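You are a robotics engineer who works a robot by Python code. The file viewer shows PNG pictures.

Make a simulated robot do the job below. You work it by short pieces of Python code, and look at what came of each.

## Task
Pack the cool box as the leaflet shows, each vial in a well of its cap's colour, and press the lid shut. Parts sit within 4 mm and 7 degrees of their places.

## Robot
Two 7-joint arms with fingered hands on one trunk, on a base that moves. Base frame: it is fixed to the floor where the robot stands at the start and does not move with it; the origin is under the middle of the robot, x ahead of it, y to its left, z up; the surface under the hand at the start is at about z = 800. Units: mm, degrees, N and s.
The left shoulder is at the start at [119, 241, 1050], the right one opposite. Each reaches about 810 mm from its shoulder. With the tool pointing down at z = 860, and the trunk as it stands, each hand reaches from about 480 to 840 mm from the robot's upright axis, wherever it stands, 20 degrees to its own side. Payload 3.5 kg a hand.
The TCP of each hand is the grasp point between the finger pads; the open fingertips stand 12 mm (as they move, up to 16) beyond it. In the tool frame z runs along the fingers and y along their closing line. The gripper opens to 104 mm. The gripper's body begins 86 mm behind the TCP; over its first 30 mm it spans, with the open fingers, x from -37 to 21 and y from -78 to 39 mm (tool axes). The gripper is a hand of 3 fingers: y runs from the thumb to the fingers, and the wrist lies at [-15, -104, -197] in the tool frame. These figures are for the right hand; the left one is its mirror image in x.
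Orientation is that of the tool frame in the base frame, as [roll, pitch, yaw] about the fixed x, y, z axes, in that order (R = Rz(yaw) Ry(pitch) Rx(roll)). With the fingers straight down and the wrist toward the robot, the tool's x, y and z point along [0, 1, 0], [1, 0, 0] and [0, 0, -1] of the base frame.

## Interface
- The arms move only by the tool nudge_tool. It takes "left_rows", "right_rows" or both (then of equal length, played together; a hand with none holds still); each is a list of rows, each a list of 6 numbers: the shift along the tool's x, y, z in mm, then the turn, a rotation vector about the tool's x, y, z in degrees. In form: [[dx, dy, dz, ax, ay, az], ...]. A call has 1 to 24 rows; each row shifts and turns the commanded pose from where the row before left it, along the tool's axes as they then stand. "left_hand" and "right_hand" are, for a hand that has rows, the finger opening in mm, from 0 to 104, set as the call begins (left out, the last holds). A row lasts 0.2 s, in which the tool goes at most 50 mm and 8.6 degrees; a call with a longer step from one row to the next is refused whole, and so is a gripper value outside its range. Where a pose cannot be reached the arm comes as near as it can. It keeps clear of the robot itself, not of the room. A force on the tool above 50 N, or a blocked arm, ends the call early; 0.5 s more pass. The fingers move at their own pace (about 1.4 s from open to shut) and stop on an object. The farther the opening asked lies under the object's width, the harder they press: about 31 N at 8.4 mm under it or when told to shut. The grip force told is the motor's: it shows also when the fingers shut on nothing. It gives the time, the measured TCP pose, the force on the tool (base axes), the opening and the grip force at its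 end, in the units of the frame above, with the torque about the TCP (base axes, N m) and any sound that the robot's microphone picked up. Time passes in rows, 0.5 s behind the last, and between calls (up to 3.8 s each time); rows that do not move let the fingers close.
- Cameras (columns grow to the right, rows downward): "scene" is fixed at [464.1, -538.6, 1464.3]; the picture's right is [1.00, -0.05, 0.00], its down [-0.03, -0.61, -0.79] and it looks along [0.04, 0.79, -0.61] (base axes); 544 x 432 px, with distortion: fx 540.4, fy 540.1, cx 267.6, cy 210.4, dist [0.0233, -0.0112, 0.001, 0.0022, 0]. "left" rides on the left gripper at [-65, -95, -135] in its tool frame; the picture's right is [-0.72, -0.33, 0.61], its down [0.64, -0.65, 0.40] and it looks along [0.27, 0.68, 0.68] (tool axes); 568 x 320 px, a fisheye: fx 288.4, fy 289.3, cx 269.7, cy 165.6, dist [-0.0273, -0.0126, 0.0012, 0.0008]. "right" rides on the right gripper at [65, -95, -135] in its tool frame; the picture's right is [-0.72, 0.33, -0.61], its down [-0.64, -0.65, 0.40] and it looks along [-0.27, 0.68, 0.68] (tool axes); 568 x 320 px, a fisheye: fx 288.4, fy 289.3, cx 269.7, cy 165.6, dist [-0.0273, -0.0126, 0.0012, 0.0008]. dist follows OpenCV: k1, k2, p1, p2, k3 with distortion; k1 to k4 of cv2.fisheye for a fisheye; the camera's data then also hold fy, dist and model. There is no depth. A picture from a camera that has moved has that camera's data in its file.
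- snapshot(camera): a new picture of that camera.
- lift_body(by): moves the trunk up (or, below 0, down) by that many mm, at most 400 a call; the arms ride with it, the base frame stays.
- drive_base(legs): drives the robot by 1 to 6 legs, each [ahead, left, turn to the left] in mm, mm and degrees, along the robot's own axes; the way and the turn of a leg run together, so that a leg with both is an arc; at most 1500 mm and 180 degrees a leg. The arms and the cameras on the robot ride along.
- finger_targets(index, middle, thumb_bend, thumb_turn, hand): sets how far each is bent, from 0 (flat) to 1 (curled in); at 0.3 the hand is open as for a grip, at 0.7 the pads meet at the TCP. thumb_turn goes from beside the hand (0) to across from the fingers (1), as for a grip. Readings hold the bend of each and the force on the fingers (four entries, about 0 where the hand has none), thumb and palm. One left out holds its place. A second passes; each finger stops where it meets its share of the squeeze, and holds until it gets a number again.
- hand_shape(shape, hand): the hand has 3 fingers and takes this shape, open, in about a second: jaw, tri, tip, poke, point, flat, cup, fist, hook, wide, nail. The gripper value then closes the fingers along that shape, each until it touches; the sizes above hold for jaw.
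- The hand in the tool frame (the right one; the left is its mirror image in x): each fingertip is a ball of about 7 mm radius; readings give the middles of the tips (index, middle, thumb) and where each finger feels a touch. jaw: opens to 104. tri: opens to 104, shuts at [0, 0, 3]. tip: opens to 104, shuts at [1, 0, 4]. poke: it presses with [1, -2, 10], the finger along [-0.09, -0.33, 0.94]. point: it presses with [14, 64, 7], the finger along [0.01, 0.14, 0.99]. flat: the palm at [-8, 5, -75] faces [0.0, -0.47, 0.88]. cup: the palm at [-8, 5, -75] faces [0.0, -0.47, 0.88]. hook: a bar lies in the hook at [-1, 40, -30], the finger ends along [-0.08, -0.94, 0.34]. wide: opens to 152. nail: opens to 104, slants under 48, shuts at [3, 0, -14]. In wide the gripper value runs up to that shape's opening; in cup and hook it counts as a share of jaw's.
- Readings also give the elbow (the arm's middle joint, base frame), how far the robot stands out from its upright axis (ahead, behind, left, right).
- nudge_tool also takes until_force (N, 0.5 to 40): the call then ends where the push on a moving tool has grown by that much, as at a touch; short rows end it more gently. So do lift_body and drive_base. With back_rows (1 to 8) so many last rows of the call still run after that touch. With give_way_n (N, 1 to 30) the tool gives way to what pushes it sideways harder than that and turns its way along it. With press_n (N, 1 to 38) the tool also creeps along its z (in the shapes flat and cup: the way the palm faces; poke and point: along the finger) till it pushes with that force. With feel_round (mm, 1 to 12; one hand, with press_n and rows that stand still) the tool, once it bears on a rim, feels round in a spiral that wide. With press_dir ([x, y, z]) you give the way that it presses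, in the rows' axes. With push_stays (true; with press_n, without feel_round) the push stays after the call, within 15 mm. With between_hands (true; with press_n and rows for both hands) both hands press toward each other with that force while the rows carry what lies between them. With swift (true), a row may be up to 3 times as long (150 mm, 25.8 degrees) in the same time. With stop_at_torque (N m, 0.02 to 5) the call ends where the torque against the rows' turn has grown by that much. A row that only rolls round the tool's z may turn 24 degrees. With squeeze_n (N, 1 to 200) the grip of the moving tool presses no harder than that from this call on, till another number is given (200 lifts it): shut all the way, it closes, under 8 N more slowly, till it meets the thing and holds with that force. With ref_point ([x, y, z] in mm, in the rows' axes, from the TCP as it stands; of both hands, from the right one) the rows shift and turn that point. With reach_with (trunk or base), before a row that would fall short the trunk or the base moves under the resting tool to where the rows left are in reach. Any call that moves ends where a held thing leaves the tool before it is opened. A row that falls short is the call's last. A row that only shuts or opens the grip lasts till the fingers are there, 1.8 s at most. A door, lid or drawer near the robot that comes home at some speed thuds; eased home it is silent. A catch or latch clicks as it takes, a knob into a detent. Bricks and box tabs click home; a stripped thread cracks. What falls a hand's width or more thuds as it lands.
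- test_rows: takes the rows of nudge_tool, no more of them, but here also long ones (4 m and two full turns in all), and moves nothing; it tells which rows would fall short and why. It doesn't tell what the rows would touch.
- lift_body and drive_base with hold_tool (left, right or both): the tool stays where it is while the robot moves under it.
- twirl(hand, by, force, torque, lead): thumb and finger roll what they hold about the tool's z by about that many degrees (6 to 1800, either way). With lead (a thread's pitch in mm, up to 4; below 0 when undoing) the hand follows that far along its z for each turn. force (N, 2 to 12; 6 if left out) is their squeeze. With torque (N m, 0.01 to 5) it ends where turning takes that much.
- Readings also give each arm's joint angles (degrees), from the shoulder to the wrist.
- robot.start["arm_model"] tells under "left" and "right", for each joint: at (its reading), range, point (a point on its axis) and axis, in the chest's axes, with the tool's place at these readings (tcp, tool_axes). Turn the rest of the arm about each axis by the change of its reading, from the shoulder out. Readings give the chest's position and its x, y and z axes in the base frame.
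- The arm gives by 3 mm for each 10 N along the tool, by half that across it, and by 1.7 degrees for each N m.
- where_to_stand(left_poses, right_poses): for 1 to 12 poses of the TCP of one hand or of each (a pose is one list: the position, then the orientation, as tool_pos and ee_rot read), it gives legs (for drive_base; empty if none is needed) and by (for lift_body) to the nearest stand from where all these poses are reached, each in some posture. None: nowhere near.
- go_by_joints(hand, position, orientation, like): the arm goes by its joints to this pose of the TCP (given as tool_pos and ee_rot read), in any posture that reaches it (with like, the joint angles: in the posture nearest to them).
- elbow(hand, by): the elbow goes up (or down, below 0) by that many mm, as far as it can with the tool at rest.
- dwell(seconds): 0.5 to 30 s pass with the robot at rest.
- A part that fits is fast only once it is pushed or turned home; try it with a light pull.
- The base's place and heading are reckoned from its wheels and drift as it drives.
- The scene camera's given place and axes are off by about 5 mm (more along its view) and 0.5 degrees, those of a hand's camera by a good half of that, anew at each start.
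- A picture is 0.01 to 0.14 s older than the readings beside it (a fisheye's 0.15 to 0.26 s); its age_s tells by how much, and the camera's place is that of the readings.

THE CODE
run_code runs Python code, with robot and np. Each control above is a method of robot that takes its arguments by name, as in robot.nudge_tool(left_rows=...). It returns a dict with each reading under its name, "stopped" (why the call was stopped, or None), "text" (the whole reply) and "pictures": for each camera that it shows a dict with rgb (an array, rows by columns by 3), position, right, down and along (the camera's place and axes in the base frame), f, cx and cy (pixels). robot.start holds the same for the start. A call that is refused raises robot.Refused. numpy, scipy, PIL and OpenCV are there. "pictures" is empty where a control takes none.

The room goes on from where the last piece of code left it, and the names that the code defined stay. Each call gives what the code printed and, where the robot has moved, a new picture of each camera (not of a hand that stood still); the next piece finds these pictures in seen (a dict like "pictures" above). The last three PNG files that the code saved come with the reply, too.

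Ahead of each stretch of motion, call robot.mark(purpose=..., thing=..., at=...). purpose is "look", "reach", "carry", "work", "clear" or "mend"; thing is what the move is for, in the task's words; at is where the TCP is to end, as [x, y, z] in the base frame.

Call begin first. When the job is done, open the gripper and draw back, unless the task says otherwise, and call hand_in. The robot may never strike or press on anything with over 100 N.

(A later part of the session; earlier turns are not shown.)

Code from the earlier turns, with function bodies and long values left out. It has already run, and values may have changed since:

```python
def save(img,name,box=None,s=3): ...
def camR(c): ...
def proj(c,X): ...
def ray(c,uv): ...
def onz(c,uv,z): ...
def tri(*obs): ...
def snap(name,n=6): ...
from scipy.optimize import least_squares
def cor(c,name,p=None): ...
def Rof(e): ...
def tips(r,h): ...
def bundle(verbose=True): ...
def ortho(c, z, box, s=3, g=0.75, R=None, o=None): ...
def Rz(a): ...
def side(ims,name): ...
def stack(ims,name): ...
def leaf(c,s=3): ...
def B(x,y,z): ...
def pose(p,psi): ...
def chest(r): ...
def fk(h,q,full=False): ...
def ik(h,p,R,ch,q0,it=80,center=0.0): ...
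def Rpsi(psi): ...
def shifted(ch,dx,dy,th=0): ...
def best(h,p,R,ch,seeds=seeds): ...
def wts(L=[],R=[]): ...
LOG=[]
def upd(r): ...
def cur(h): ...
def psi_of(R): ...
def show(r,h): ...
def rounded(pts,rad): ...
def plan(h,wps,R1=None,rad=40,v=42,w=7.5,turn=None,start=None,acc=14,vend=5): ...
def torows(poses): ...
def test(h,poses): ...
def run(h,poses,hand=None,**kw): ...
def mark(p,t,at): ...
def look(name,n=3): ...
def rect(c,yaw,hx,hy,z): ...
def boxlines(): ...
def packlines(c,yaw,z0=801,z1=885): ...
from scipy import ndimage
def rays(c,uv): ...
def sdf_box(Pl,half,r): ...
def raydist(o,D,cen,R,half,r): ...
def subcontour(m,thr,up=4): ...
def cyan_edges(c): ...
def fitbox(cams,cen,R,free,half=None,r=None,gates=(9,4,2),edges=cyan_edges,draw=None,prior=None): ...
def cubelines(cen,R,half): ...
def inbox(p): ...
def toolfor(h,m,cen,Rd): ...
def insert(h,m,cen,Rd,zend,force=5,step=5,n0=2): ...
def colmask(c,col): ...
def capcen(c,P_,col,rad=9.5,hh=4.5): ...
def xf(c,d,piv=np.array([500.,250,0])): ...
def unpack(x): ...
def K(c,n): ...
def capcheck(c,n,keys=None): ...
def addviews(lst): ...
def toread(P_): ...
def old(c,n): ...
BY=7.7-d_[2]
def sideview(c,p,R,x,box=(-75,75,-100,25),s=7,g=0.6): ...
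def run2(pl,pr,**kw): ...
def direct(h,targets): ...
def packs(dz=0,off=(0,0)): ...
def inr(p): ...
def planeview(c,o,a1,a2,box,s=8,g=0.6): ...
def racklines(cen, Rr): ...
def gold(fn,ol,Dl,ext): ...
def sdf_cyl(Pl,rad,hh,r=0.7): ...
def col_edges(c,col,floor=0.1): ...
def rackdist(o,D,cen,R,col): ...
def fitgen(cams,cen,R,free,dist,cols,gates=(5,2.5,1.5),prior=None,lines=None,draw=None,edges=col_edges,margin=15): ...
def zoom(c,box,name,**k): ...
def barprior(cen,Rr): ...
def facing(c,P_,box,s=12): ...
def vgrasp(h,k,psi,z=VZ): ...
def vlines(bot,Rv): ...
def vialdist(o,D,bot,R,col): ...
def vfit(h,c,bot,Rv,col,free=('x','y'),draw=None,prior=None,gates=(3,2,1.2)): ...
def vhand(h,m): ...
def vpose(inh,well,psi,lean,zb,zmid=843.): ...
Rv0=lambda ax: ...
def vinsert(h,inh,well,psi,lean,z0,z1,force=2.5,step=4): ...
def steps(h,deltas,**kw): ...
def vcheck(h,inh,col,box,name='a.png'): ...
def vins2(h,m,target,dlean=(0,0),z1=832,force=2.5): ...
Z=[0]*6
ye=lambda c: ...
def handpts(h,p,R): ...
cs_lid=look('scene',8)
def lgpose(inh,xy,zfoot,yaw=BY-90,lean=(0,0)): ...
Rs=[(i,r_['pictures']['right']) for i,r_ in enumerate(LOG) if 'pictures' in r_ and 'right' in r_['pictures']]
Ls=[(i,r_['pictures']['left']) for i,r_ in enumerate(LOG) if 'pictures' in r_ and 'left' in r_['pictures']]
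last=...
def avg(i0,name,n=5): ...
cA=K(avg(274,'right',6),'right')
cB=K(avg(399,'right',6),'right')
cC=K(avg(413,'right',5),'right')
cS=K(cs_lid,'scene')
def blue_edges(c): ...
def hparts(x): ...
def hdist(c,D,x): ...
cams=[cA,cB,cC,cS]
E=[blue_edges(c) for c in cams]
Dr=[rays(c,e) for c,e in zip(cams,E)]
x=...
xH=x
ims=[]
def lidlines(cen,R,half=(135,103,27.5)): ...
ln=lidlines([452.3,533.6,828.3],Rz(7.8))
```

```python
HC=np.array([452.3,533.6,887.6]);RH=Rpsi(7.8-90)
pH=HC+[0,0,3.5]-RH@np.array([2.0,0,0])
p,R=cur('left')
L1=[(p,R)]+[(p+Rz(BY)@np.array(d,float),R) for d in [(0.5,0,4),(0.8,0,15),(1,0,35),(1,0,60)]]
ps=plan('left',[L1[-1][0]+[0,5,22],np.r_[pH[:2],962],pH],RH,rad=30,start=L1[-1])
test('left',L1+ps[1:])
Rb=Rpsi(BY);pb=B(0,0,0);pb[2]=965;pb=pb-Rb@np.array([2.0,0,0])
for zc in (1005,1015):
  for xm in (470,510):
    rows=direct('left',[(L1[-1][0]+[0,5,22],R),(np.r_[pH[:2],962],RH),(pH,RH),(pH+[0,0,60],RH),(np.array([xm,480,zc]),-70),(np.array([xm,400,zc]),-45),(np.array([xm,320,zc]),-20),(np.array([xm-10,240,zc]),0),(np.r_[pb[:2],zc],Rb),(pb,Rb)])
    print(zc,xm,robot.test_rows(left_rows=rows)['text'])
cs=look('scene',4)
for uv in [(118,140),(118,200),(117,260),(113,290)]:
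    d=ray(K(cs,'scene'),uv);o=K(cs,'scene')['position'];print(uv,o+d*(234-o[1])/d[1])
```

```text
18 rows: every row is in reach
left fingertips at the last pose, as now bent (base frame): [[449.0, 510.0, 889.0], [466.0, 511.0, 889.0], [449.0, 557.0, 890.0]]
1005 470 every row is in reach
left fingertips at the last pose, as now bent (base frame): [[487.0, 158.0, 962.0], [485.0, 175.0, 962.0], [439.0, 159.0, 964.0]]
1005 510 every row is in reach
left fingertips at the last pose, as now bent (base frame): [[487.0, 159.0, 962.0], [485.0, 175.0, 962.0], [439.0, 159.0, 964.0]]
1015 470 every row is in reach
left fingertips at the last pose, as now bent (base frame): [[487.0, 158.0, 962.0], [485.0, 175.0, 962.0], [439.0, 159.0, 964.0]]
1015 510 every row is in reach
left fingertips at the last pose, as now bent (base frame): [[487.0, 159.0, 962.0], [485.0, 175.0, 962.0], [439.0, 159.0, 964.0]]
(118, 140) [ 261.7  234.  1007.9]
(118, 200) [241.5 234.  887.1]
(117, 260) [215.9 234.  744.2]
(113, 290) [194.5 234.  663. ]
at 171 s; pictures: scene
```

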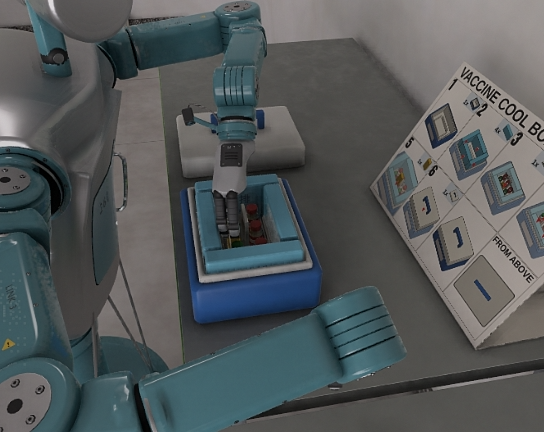

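```python
r=run('left',L1)
mark('reach','lid',pH)
p,R=cur('left')
ps=plan('left',[np.r_[p[:2]+[0,4],964],np.r_[pH[:2],962],pH],RH,rad=25,v=48,acc=18)
r=run('left',torows(ps)+[Z]*2,hand=48)
cl=look('left',6);cs=look('scene',8)
zoom(cs,(190,170,320,290),'a.png',g=0.7)
cL=K(cl,'left')
ln=sum([cubelines(*b) for b in hparts(xH)],[])
zoom(cl,(150,60,450,320),'b.png',g=0.7)
zoom(cL,(150,60,450,320),'c.png',g=0.7,lines=ln)
```

```text
t=172.4 stop=None left p=[436.9 164.6 945.2] psi=-93.5 rot=[177.2, -1.1, -3.4] F=[-0.8, 1.0, 0.5] T=[-0.02, -0.03, -0.01] w=31.7 gf=0.0
   tips [[-5.8, 23.5, 4.1], [10.9, 23.9, 4.6], [1.5, -24.0, 3.3]] ff [0.0, 0.1, 0.0, 0.0, 0.1, 0.0] q [115.5, 20.5, -83.2, 115.6, 99.6, -55.5, 2.9] elbow [455.7, 553.3, 1106.0] chest [150.1, 233.9, 1059.6] base [53.4, 232.3, 0.2]
   >> left joints allow a turn about the tool's z of: [170.0, -180.0]
t=175.2 stop=None left p=[450.9 532.5 891.5] psi=-82.2 rot=[-179.7, 0.4, 7.8] F=[-0.2, 0.1, -0.3] T=[-0.01, 0.01, 0.01] w=45.6 gf=0.0
   tips [[-6.0, 31.5, 3.9], [11.7, 30.2, 4.4], [-0.4, -31.4, 3.0]] ff [0.0, 0.0, 0.0, 0.0, 0.1, 0.0] q [96.9, 87.1, -73.1, 122.8, 121.4, -72.1, -49.4] elbow [212.3, 772.3, 1053.5] chest [151.7, 235.3, 1058.3] base [53.5, 232.3, 0.2]
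   >> left joints allow a turn about the tool's z of: [160.0, -50.0]
at 175 s; pictures: scene, left, a.png, b.png, c.png
```

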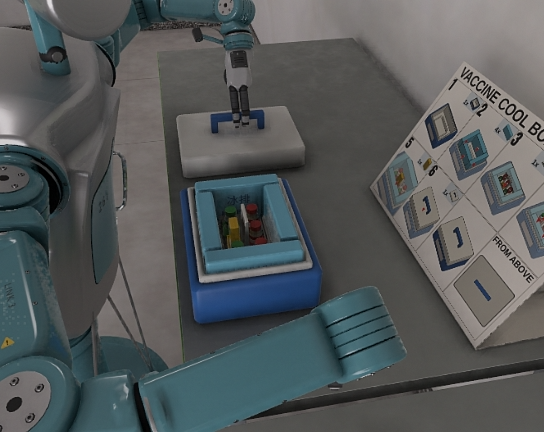

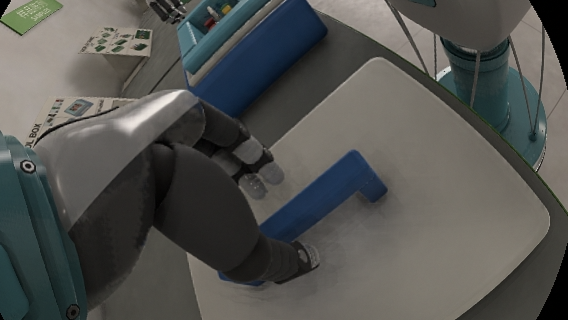

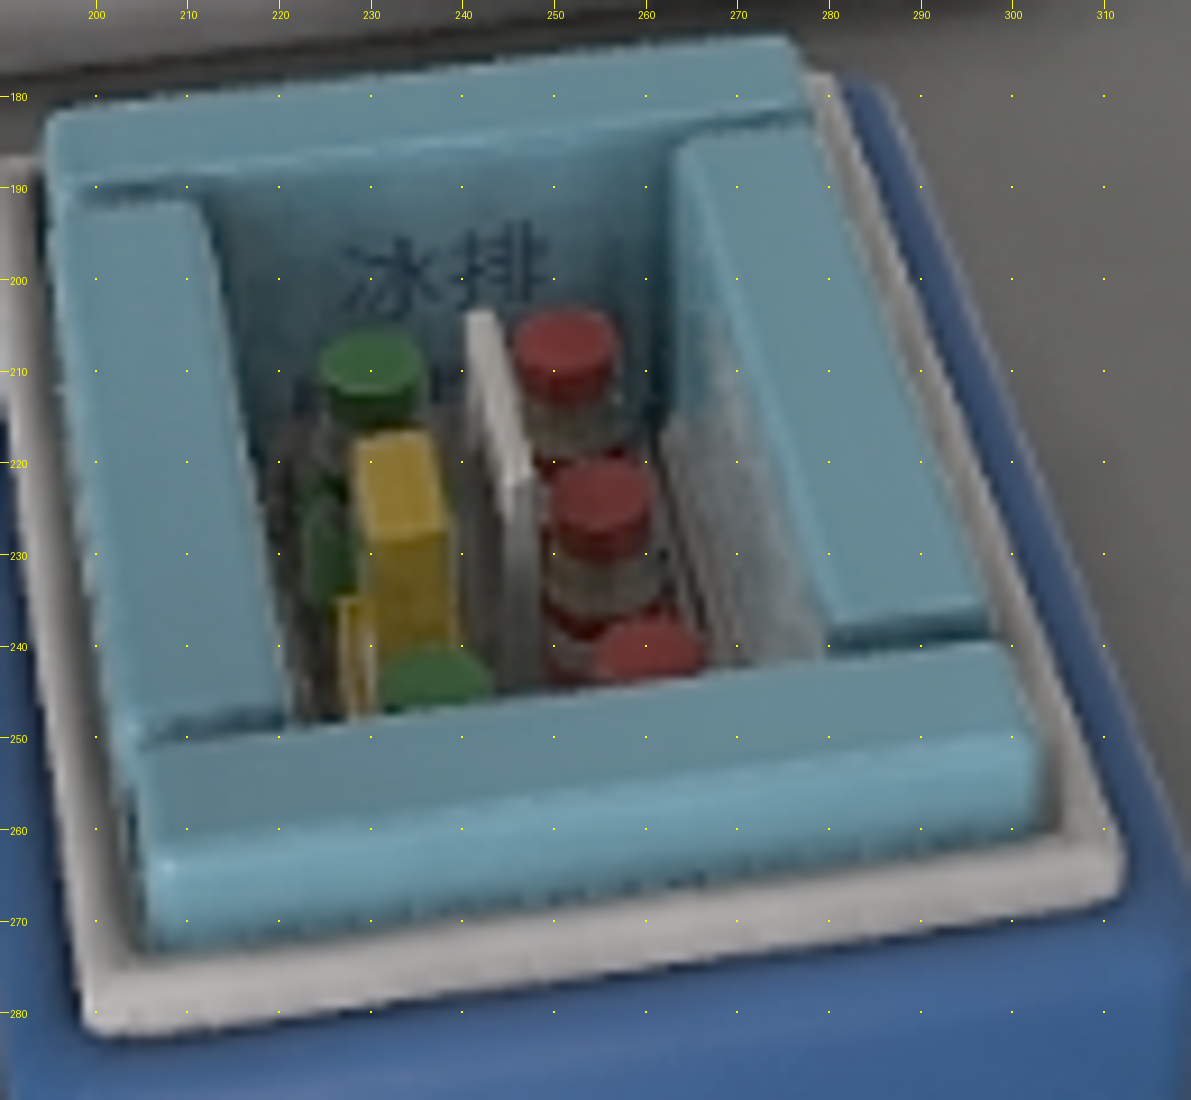

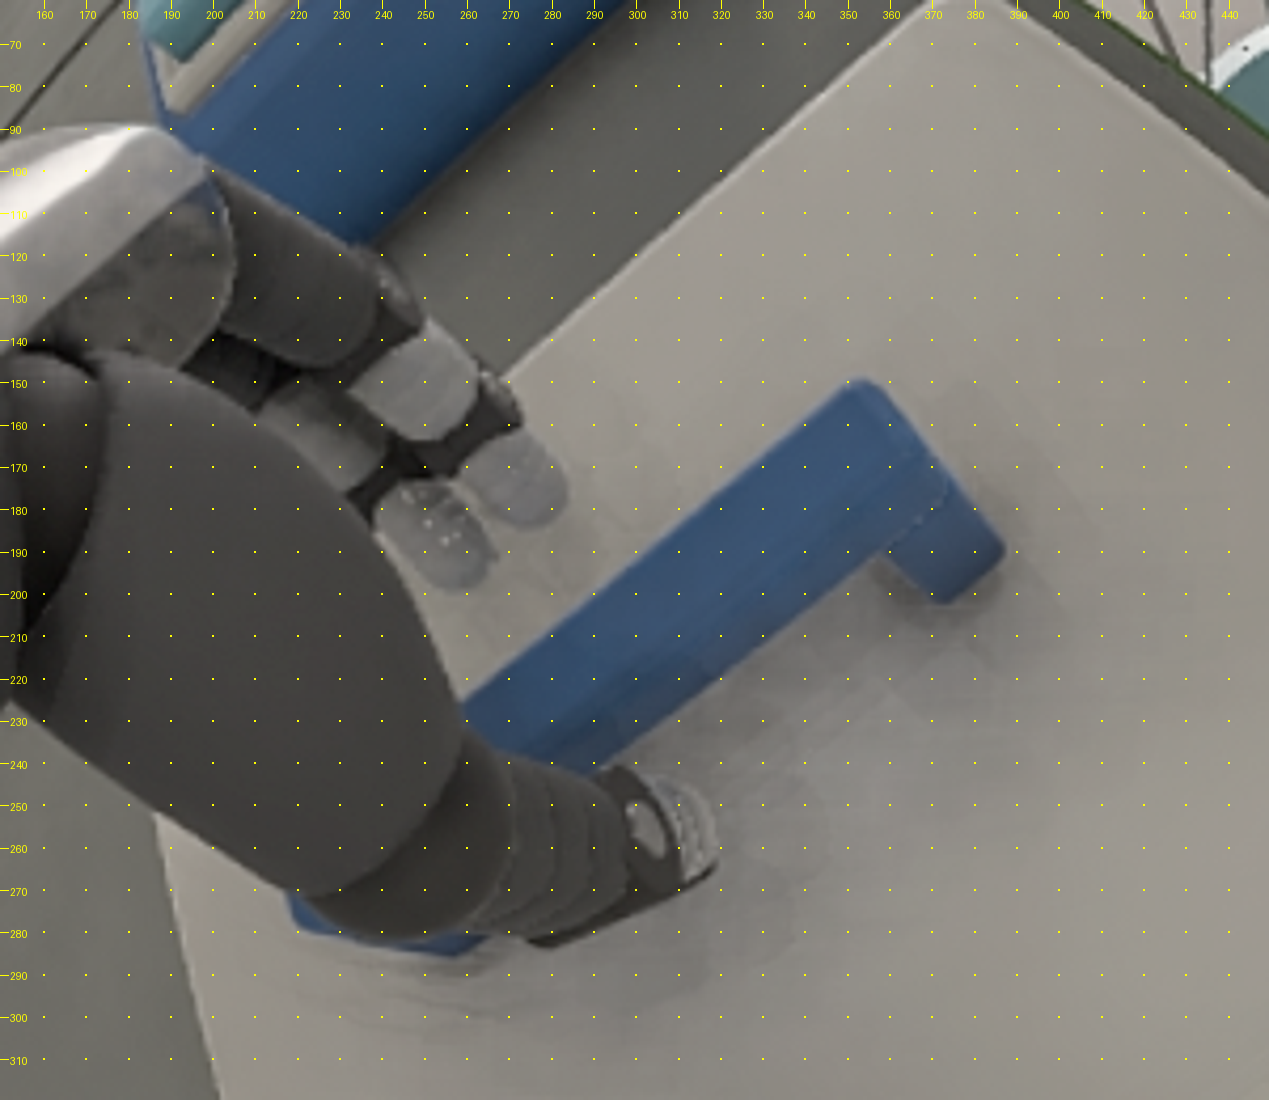

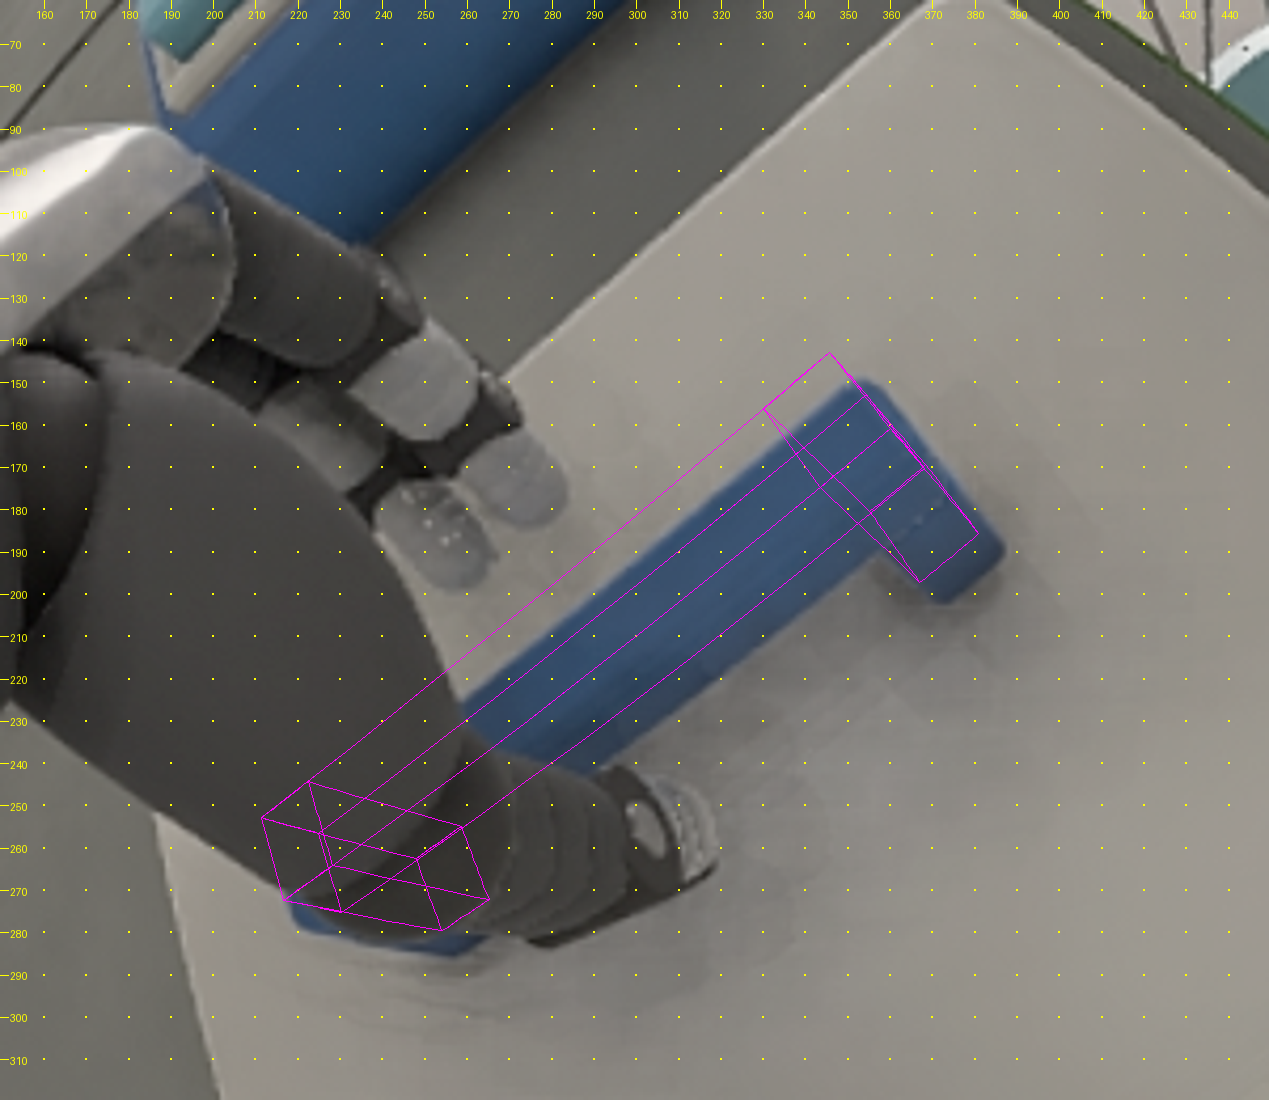

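```python
cS2=K(cs,'scene')
for nm,uv,yy in [('logger',(232.8,222.2),-1.5),('G left',(230,209),44.5),('R left',(251,206.3),44.5),('R mid',(255,222.8),-1),('R right',(260,240.3),-45.5),('G right',(237,244),-45.5)]:
    o=inbox(cS2['position']);d=Rz(BY).T@ray(cS2,uv);print(nm,o+d*(yy-o[1])/d[1])
def hfit(cams,x,free,gates=(10,5,2.5,1.5),wts=None):
    E=[blue_edges(c) for c in cams];Dr=[rays(c,e) for c,e in zip(cams,E)];x=x.copy();wts=wts or [1]*len(cams)
    for gt in gates:
        sel=[np.abs(hdist(c,d,x))<gt*(1 if c['f']<400 else 2) for c,d in zip(cams,Dr)]
        def f(v):
            y=x.copy();y[free]=v
            return np.concatenate([w*hdist(c,d[s],y)/np.linalg.norm(c['position']-x[:3])*c['f'] for c,d,s,w in zip(cams,Dr,sel,wts)])
        s_=least_squares(f,x[free],loss='cauchy' if gt<3 else 'soft_l1',f_scale=0.5,jac=lambda v:np.stack([(f(v+0.05*e)-f(v-0.05*e))/0.1 for e in np.eye(len(v))],1),max_nfev=25);x[free]=s_.x
    print(x,[int(s.sum()) for s in sel],np.median(np.abs(f(x[free]))));return x
xH2=hfit([cL,cA,cB,cC,cS],xH,list(range(9)))
p,R=cur('left');print('bar in tool',R.T@(xH2[:3]-p))
xH3=hfit([cL],xH2,[0,1,2,3]);print('bar in tool',R.T@(xH3[:3]-p))
ln=sum([cubelines(*b) for b in hparts(xH2)],[])+lidlines(np.r_[xH2[:2],(801+xH2[8])/2],Rz(xH2[3]),(134,102,(xH2[8]-801)/2))
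zoom(cL,(150,30,568,320),'c.png',g=0.7,lines=ln,step=20)
```

```text
logger [-19.1  -1.5 889.7]
G left [-17.9  44.5 882.2]
R left [ 19.1  44.5 882.8]
R mid [ 18.4  -1.  882.3]
R right [ 18.9 -45.5 881.4]
G right [-18.7 -45.5 879.6]
[451.3 538.  886.1   7.8  59.    8.3   6.4   6.8 853.8] [148, 46, 68, 63, 78] 0.18639759970567216
bar in tool [ 1.1 -5.4  5.5]
[451.1 538.  886.1   7.8  59.    8.3   6.4   6.8 853.8] [148] 0.1279544213131375
bar in tool [ 1.  -5.4  5.4]
at 175 s; pictures: c.png
```

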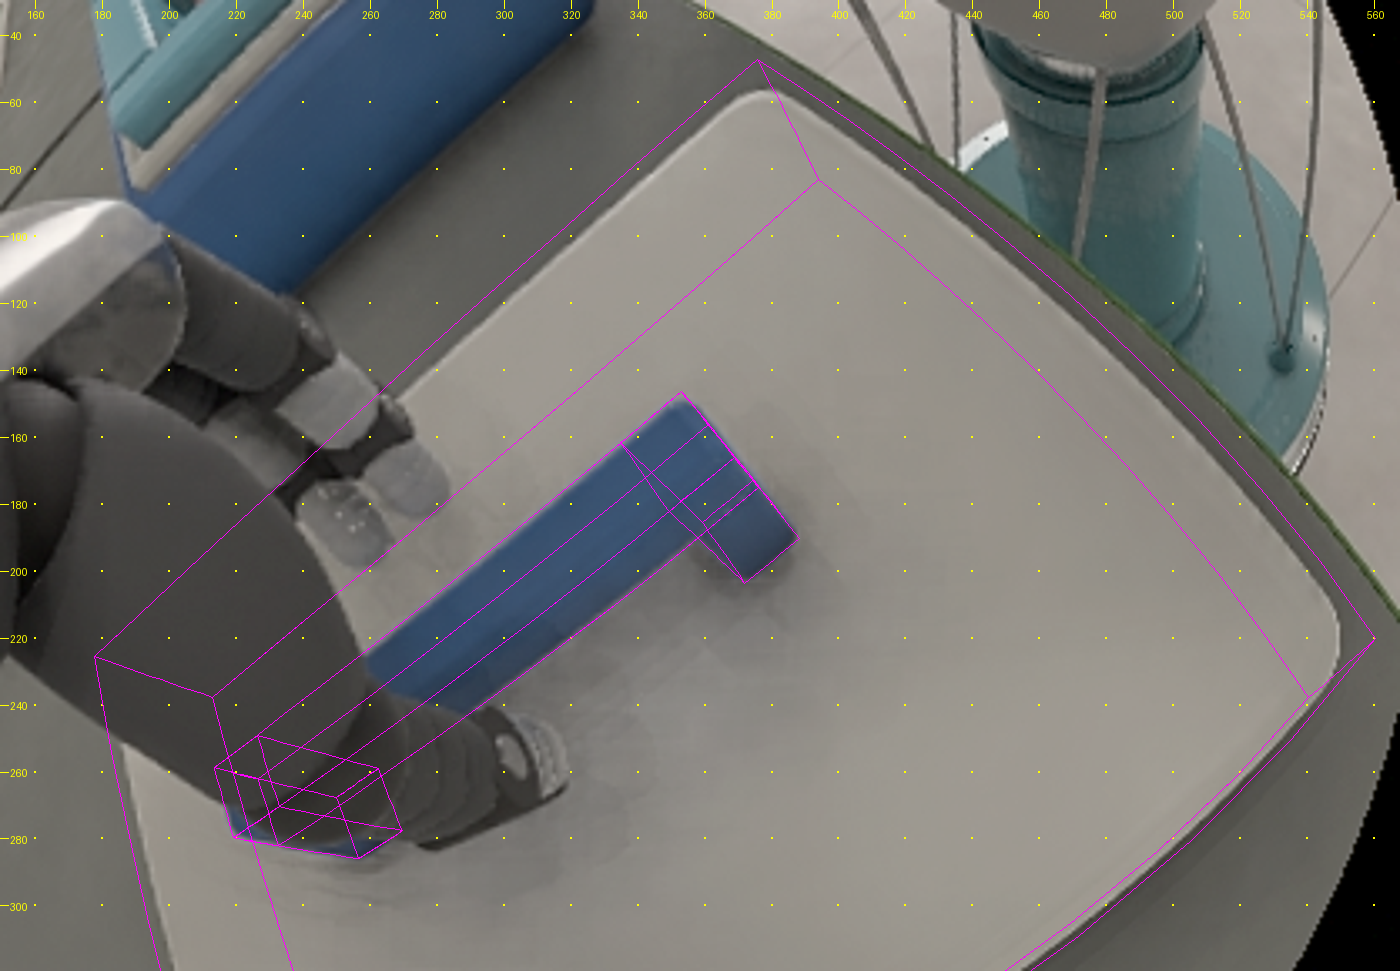

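```python
r=run('left',[[-0.2,-2.7,1.1,0,0,0],[-0.2,-2.7,1.1,0,0,0]],hand=26)
cl=look('left',5);cL=K(cl,'left');xH3=hfit([cL],xH2,[0,1,2,3]);p,R=cur('left');print('bar in tool',R.T@(xH3[:3]-p))
```

```text
t=176.1 stop=None left p=[451.4 538.4 888. ] psi=-82.2 rot=[-179.7, 0.4, 7.8] F=[-1.1, -0.2, -0.6] T=[0.02, 0.02, -0.03] w=27.2 gf=1.8
   tips [[-6.2, 19.9, 4.6], [11.0, 20.9, 3.8], [-1.3, -22.3, 3.3]] ff [0.1, 0.0, 0.0, 0.0, 0.1, 0.1] q [96.5, 87.8, -73.2, 122.4, 121.6, -72.1, -50.6] elbow [209.9, 774.9, 1054.2] chest [151.7, 235.4, 1058.3] base [53.5, 232.3, 0.2]
   >> left joints allow a turn about the tool's z of: [160.0, -50.0]
[451.4 538.7 885.5   7.6  59.    8.3   6.4   6.8 853.8] [151] 0.17301259610057285
bar in tool [ 0.  -0.3  2.5]
at 176 s; pictures: scene, left
```

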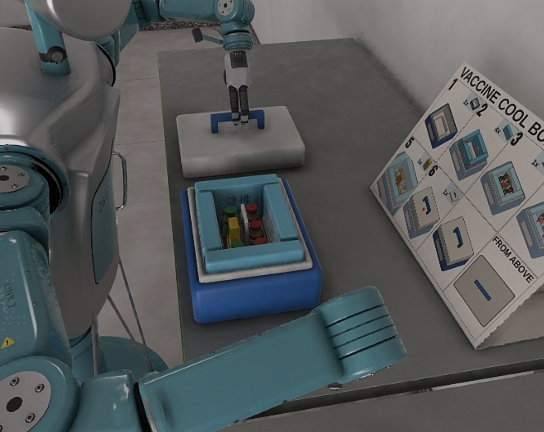

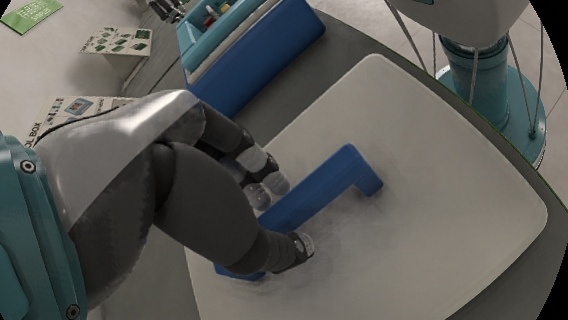

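```python
r=run('left',[[-1,0,-0.4,0,0,0]]+[Z]*5,hand=4)
print(r.get('left_touch'))
cl=look('left',5);cL=K(cl,'left');xH3=hfit([cL],xH3,[0,1,2,3]);p,R=cur('left');print('bar in tool',R.T@(xH3[:3]-p))
zoom(cl,(190,110,400,300),'a.png',g=0.7)
```

```text
t=177.4 stop=None left p=[449.6 538.  888. ] psi=-82.2 rot=[-179.8, 0.4, 7.8] F=[0.7, -0.3, -0.8] T=[-0.04, 0.0, 0.03] w=12.2 gf=30.8
   tips [[-5.8, 11.0, 3.7], [9.7, 12.4, 3.3], [0.1, -14.5, 2.1]] ff [18.7, 9.0, 0.0, 0.1, 27.8, 0.1] q [96.5, 88.0, -73.2, 122.6, 121.7, -72.1, -50.6] elbow [208.9, 776.7, 1053.9] chest [151.8, 235.4, 1058.3] base [53.5, 232.3, 0.2]
   >> left joints allow a turn about the tool's z of: [160.0, -50.0]
[[-5.1, 8.1, 3.0], [9.6, 7.8, 4.5], [-0.5, -9.2, 1.6]]
[451.9 536.7 886.1   8.   59.    8.3   6.4   6.8 853.8] [152] 0.18090820168627678
bar in tool [2.1 1.6 1.9]
at 177 s; pictures: scene, left, a.png
```

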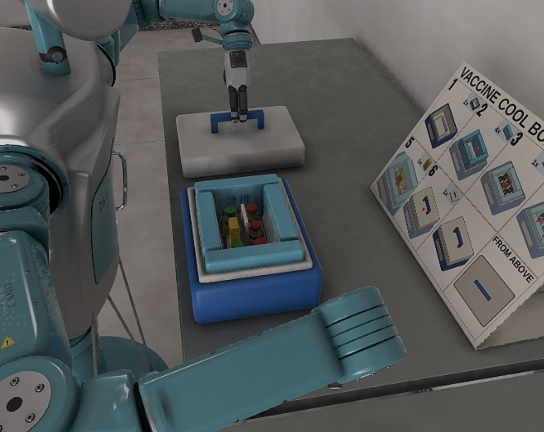

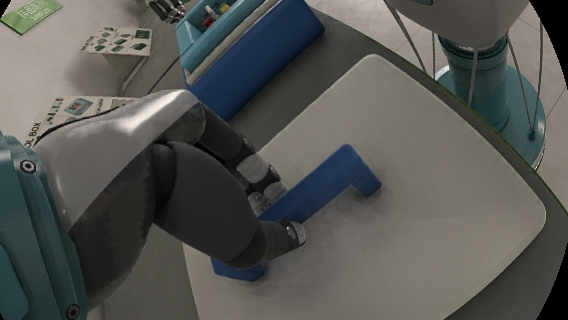

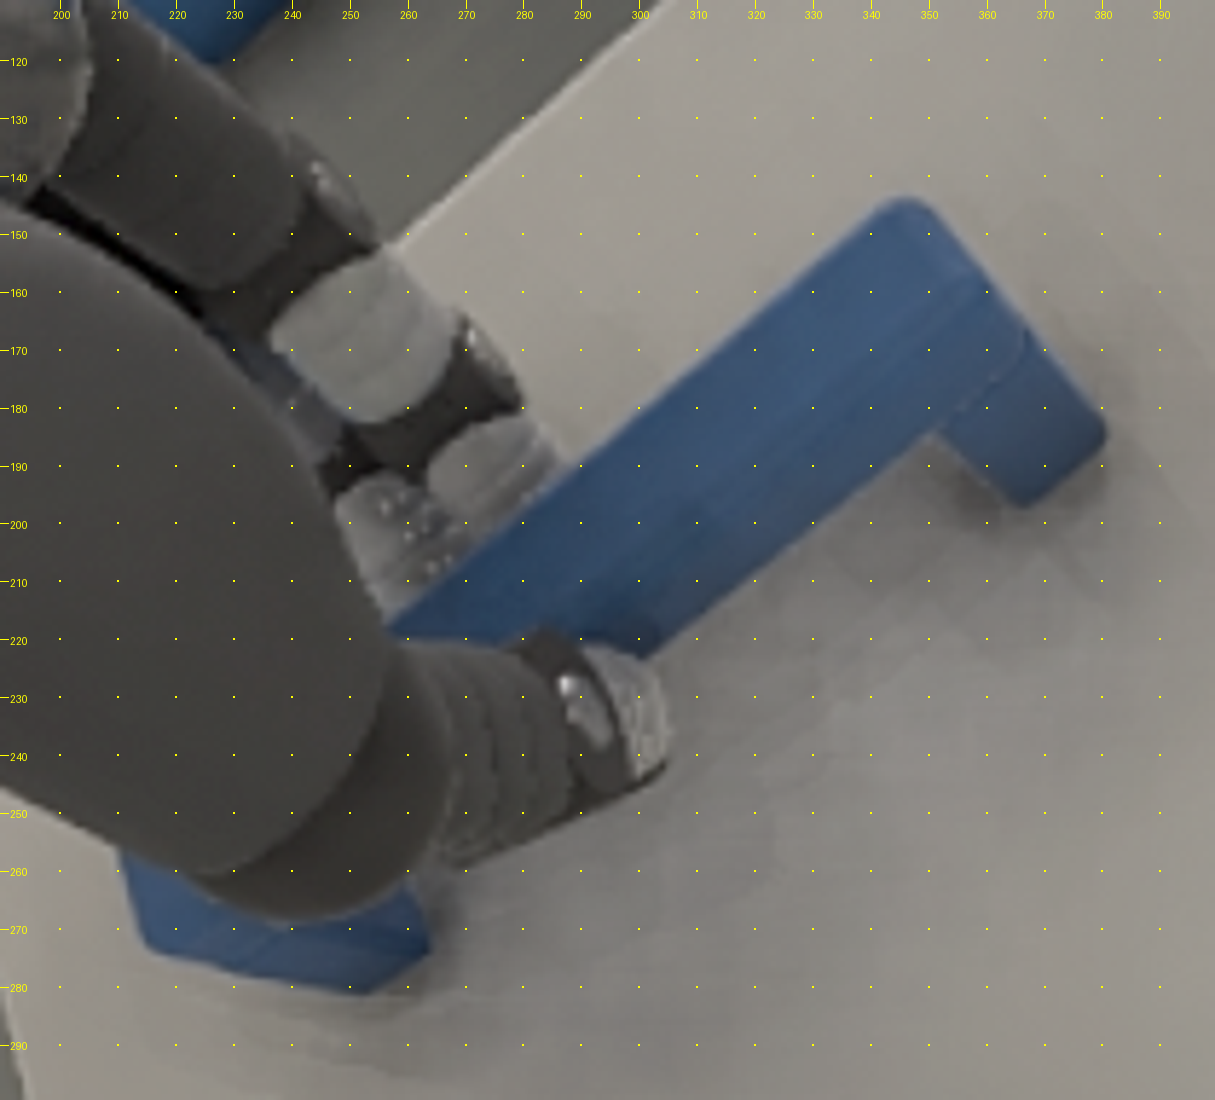

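```python
p,R=cur('left');inH0=(R.T@(xH3[:3]-p),R.T@Rz(xH3[3]))
mark('carry','lid',B(0,0,963))
ps=plan('left',[p+[4,0,70]],R,v=22,acc=7,vend=8)
r=run('left',torows(ps)+[Z]*2)
print(r.get('left_touch'),r.get('left_mean force'))
cl=look('left',6);cs=look('scene',6)
def hparts6(cen,R,x=xH2):
    hl,hw,hh,hp=x[4:8];dz=x[2]+hh-x[8]
    return [(cen,R,np.array([hl,hw,hh]))]+[(cen+R@[s*(hl-hp),0,hh-dz/2],R,np.array([hp,hw,dz/2])) for s in(-1,1)]
def hdist6(o,D,cen,R,col=None): return np.min([raydist(o,D,*b,1.5) for b in hparts6(cen,R)],0)
def hlines(cen,R): return sum([cubelines(*b) for b in hparts6(cen,R)],[])
def lidbox(cen,R): return cubelines(cen+R@[0,0,-32.3-26.4],R,np.array([132,100,26.4]))
p,R=cur('left')
mH=fitgen([K(cl,'left')],p+R@inH0[0],R@inH0[1],['x','y','z','rx','ry','rz'],hdist6,['B'],gates=(5,2.5,1.5),lines=hlines,draw='a.png',edges=lambda c,col:blue_edges(c))
print('bar in tool',R.T@(mH[0]-p))
zoom(K(cs,'scene'),(160,60,330,190),'b.png',g=0.8,lines=hlines(*mH)+lidbox(*mH))
```

```text
t=179.2 stop=None left p=[453.6 537.1 958.5] psi=-82.2 rot=[-179.7, 0.4, 7.8] F=[-0.1, 0.6, -3.2] T=[-0.02, -0.01, 0.02] w=11.1 gf=26.2
   tips [[-0.7, 12.3, 4.2], [10.5, 11.1, 2.9], [-0.3, -14.5, 3.4]] ff [18.8, 7.2, 0.0, 0.0, 24.1, 0.0] q [102.8, 83.9, -65.1, 118.3, 126.5, -82.9, -43.5] elbow [228.8, 773.7, 1063.3] chest [151.8, 235.5, 1058.3] base [53.5, 232.3, 0.2]
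   >> left joints allow a turn about the tool's z of: [150.0, -70.0]
[[-1.3, 7.8, 4.2], [8.6, 6.4, 3.3], [-0.4, -12.0, 3.1]] [0.18, 0.08, -2.8]
fit [456.5 538.9 955.3] rpy [ 1.8 -1.8 15.8] n [152] med 0.16
bar in tool [ 3.2 -1.3  3.2]
at 179 s; pictures: scene, left, a.png, b.png
```

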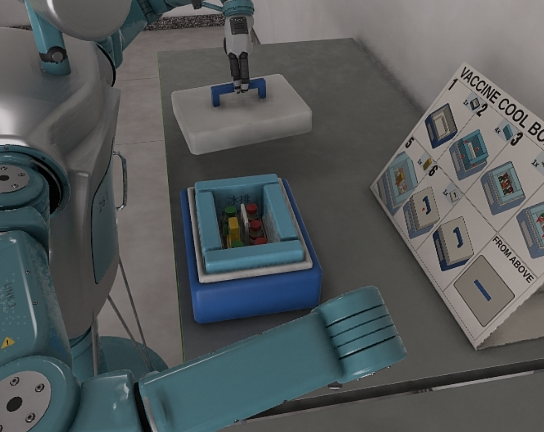

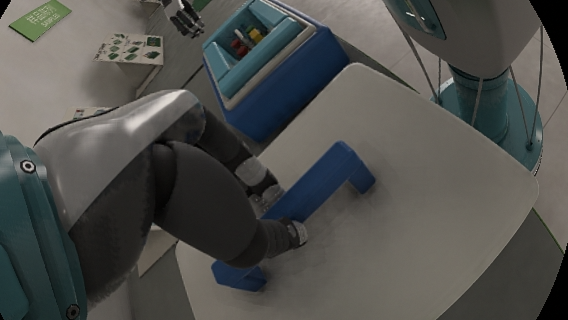

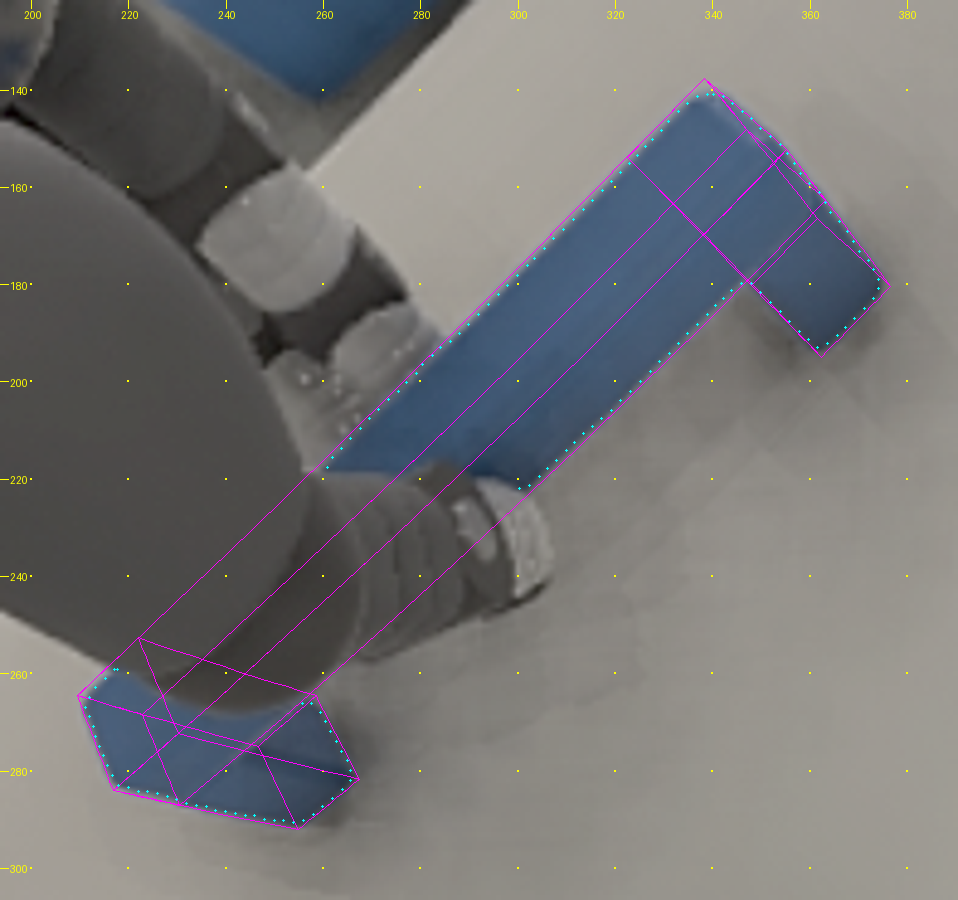

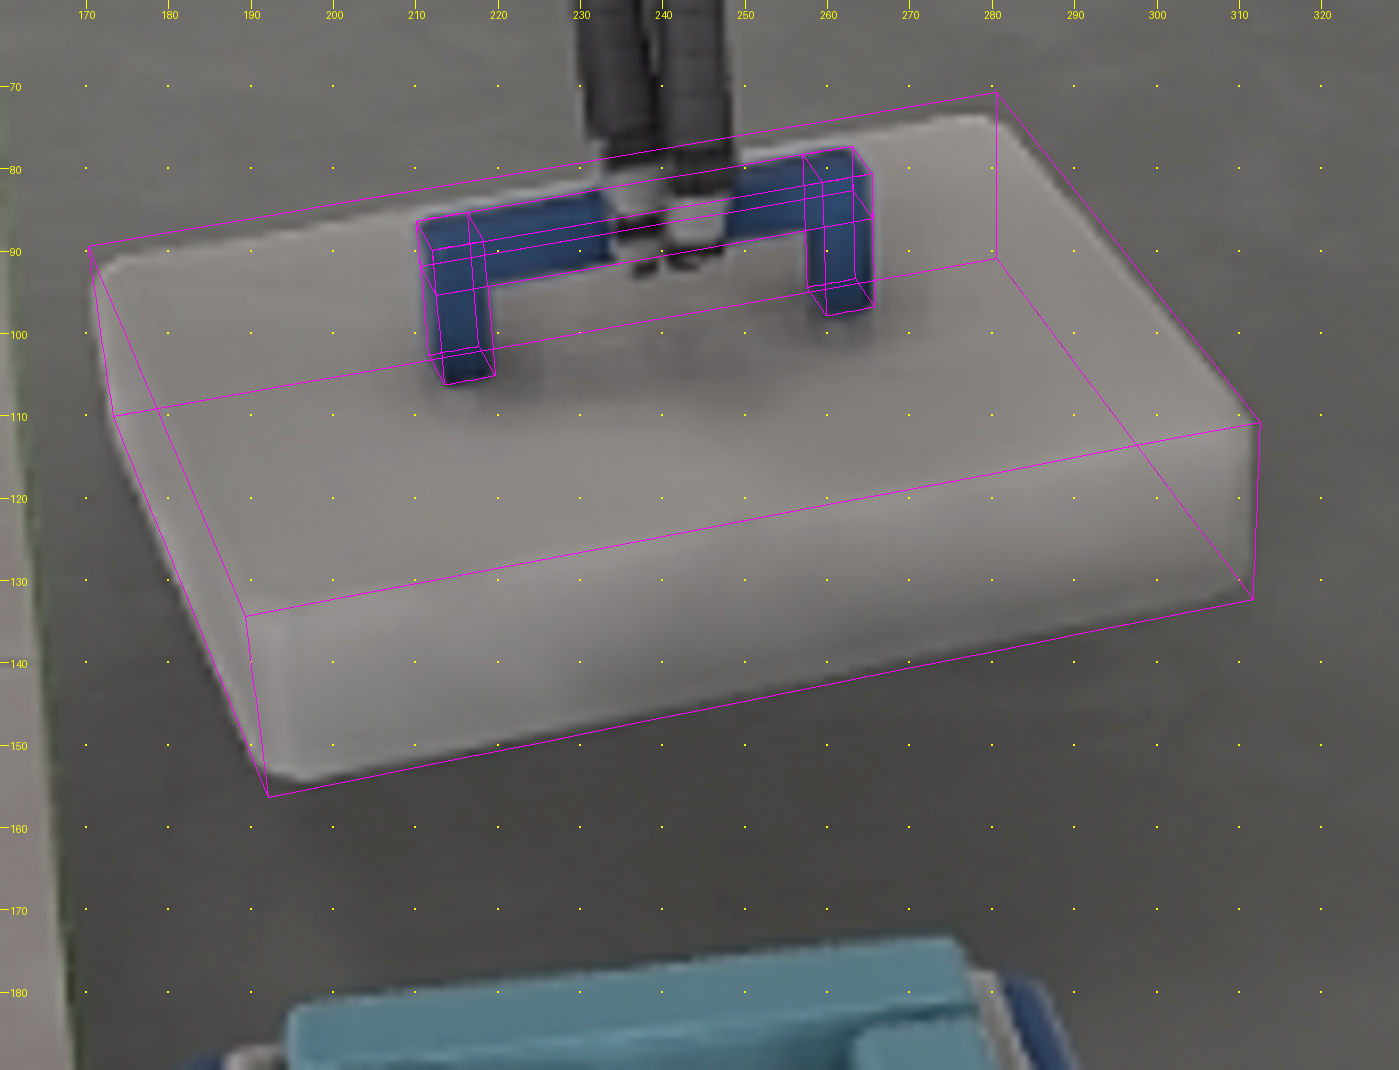

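```python
p,R=cur('left');inH=(R.T@(mH[0]-p),R.T@mH[1])
def lidpose(inh,zbot,xy=(0,0),dyaw=0):
    Rd=Rz(BY+90+dyaw);Rt=Rd@inh[1].T;cen=B(xy[0],xy[1],zbot+85.1)
    return cen-Rt@inh[0],Rt
ptH,RtH=lidpose(inH,916)
print(ptH,psi_of(RtH))
ps=plan('left',[np.array([475,520,1016.]),np.array([500,340,1018.]),np.r_[ptH[:2]+[6,25],1016],ptH],RtH,rad=60,v=30,w=5,acc=6,turn=(0,3),vend=4)
test('left',ps)
cor8=np.array([[a*132,b*100,-85.1] for a in(-1,1) for b in(-1,1)])
for p_,R_ in ps:
    Q=p_+(inH[0]+cor8@inH[1].T)@R_.T
    print(np.round(p_),round(psi_of(R_)),'minz',Q[:,2].min().round(),'x',Q[:,0].min().round(),Q[:,0].max().round(),'miny',Q[:,1].min().round())
```

```text
[ 463.   160.4 1004.4] -0.046189509131770466
23 rows: every row is in reach
left fingertips at the last pose, as now bent (base frame): [[474.0, 160.0, 1003.0], [473.0, 172.0, 1003.0], [447.0, 161.0, 1003.0]]
[454. 537. 958.] -82 minz 863.0 x 304.0 613.0 miny 410.0
[457. 535. 966.] -81 minz 871.0 x 306.0 617.0 miny 406.0
[461. 529. 979.] -79 minz 883.0 x 308.0 623.0 miny 397.0
[468. 519. 994.] -75 minz 899.0 x 312.0 632.0 miny 381.0
[ 475.  501. 1008.] -71 minz 913.0 x 316.0 642.0 miny 357.0
[ 480.  480. 1015.] -66 minz 920.0 x 319.0 648.0 miny 331.0
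[ 483.  459. 1017.] -61 minz 923.0 x 321.0 652.0 miny 306.0
[ 486.  439. 1017.] -56 minz 923.0 x 324.0 654.0 miny 283.0
[ 489.  420. 1017.] -51 minz 924.0 x 328.0 654.0 miny 261.0
[ 491.  402. 1017.] -47 minz 925.0 x 333.0 654.0 miny 242.0
[ 494.  383. 1017.] -42 minz 925.0 x 339.0 652.0 miny 223.0
[ 495.  365. 1018.] -37 minz 926.0 x 345.0 647.0 miny 206.0
[ 495.  346. 1018.] -32 minz 926.0 x 351.0 641.0 miny 189.0
[ 494.  327. 1018.] -27 minz 927.0 x 357.0 632.0 miny 174.0
[ 492.  307. 1018.] -22 minz 927.0 x 363.0 622.0 miny 159.0
[ 489.  287. 1017.] -18 minz 927.0 x 369.0 609.0 miny 144.0
[ 485.  265. 1017.] -13 minz 928.0 x 374.0 595.0 miny 129.0
[ 480.  241. 1017.] -8 minz 928.0 x 379.0 580.0 miny 113.0
[ 476.  219. 1016.] -4 minz 927.0 x 366.0 584.0 miny 84.0
[ 472.  201. 1014.] -1 minz 926.0 x 355.0 586.0 miny 61.0
[ 469.  185. 1012.] 0 minz 923.0 x 350.0 585.0 miny 44.0
[ 466.  174. 1009.] 0 minz 921.0 x 348.0 582.0 miny 32.0
[ 464.  165. 1006.] 0 minz 918.0 x 346.0 580.0 miny 24.0
[ 463.  160. 1004.] 0 minz 916.0 x 345.0 579.0 miny 19.0
at 179 s; pictures: scene
```

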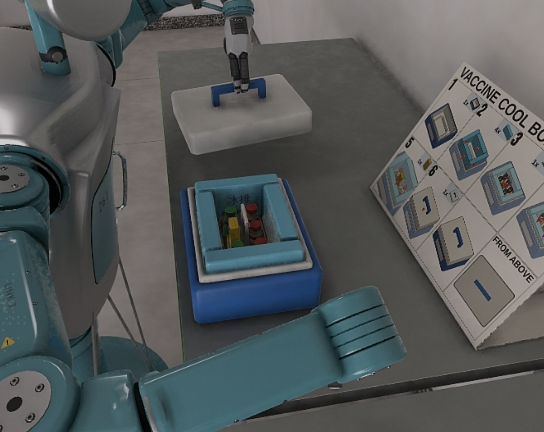

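```python
r=run('left',torows(ps)+[Z])
print(r.get('left_touch'))
cl=look('left',6);cs=look('scene',8);cr=look('right',6)
p,R=cur('left')
mH=fitgen([K(cl,'left')],p+R@inH[0],R@inH[1],['x','y','z','rx','ry','rz'],hdist6,['B'],gates=(8,4,2.5,1.5),lines=hlines,draw='a.png',edges=lambda c,col:blue_edges(c))
print('bar in tool',R.T@(mH[0]-p),'lid bottom centre',inbox(mH[0]-mH[1][:,2]*85.1),'lean',Rz(BY).T@mH[1][:,2]*57.3)
bodyl=cubelines(B(0,0,838),Rz(BY),np.array([100,132,37.]))
zoom(K(cs,'scene'),(165,130,335,330),'b.png',g=0.8,lines=hlines(*mH)+lidbox(*mH)+bodyl)
```

```text
t=184.4 stop=None left p=[ 460.6  160.6 1005.7] psi=-0.3 rot=[177.8, 2.3, 89.6] F=[0.4, -0.5, -2.7] T=[-0.02, -0.02, 0.0] w=10.2 gf=24.2
   tips [[-9.4, 8.1, 2.9], [11.5, 14.4, 3.9], [5.0, -16.1, 2.2]] ff [13.6, 9.4, 0.1, 0.0, 23.1, 0.0] q [136.9, 1.1, -84.0, 112.2, 83.9, -96.3, 111.2] elbow [426.7, 453.5, 1213.1] chest [150.4, 235.5, 1059.6] base [53.5, 232.3, 0.2]
   >> left joints allow a turn about the tool's z of: [220.0, -90.0]
[[-8.3, 4.3, 3.4], [12.2, 10.0, 4.2], [2.6, -10.8, 1.6]]
fit [ 460.6  160.3 1002.2] rpy [-0.8  5.1 73.7] n [127] med 0.14
bar in tool [-0.1 -0.1  3.5] lid bottom centre [ -3.6 -10.4 917.5] lean [ 1.4  5.  57.1]
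at 184 s; pictures: scene, left, a.png, b.png
```

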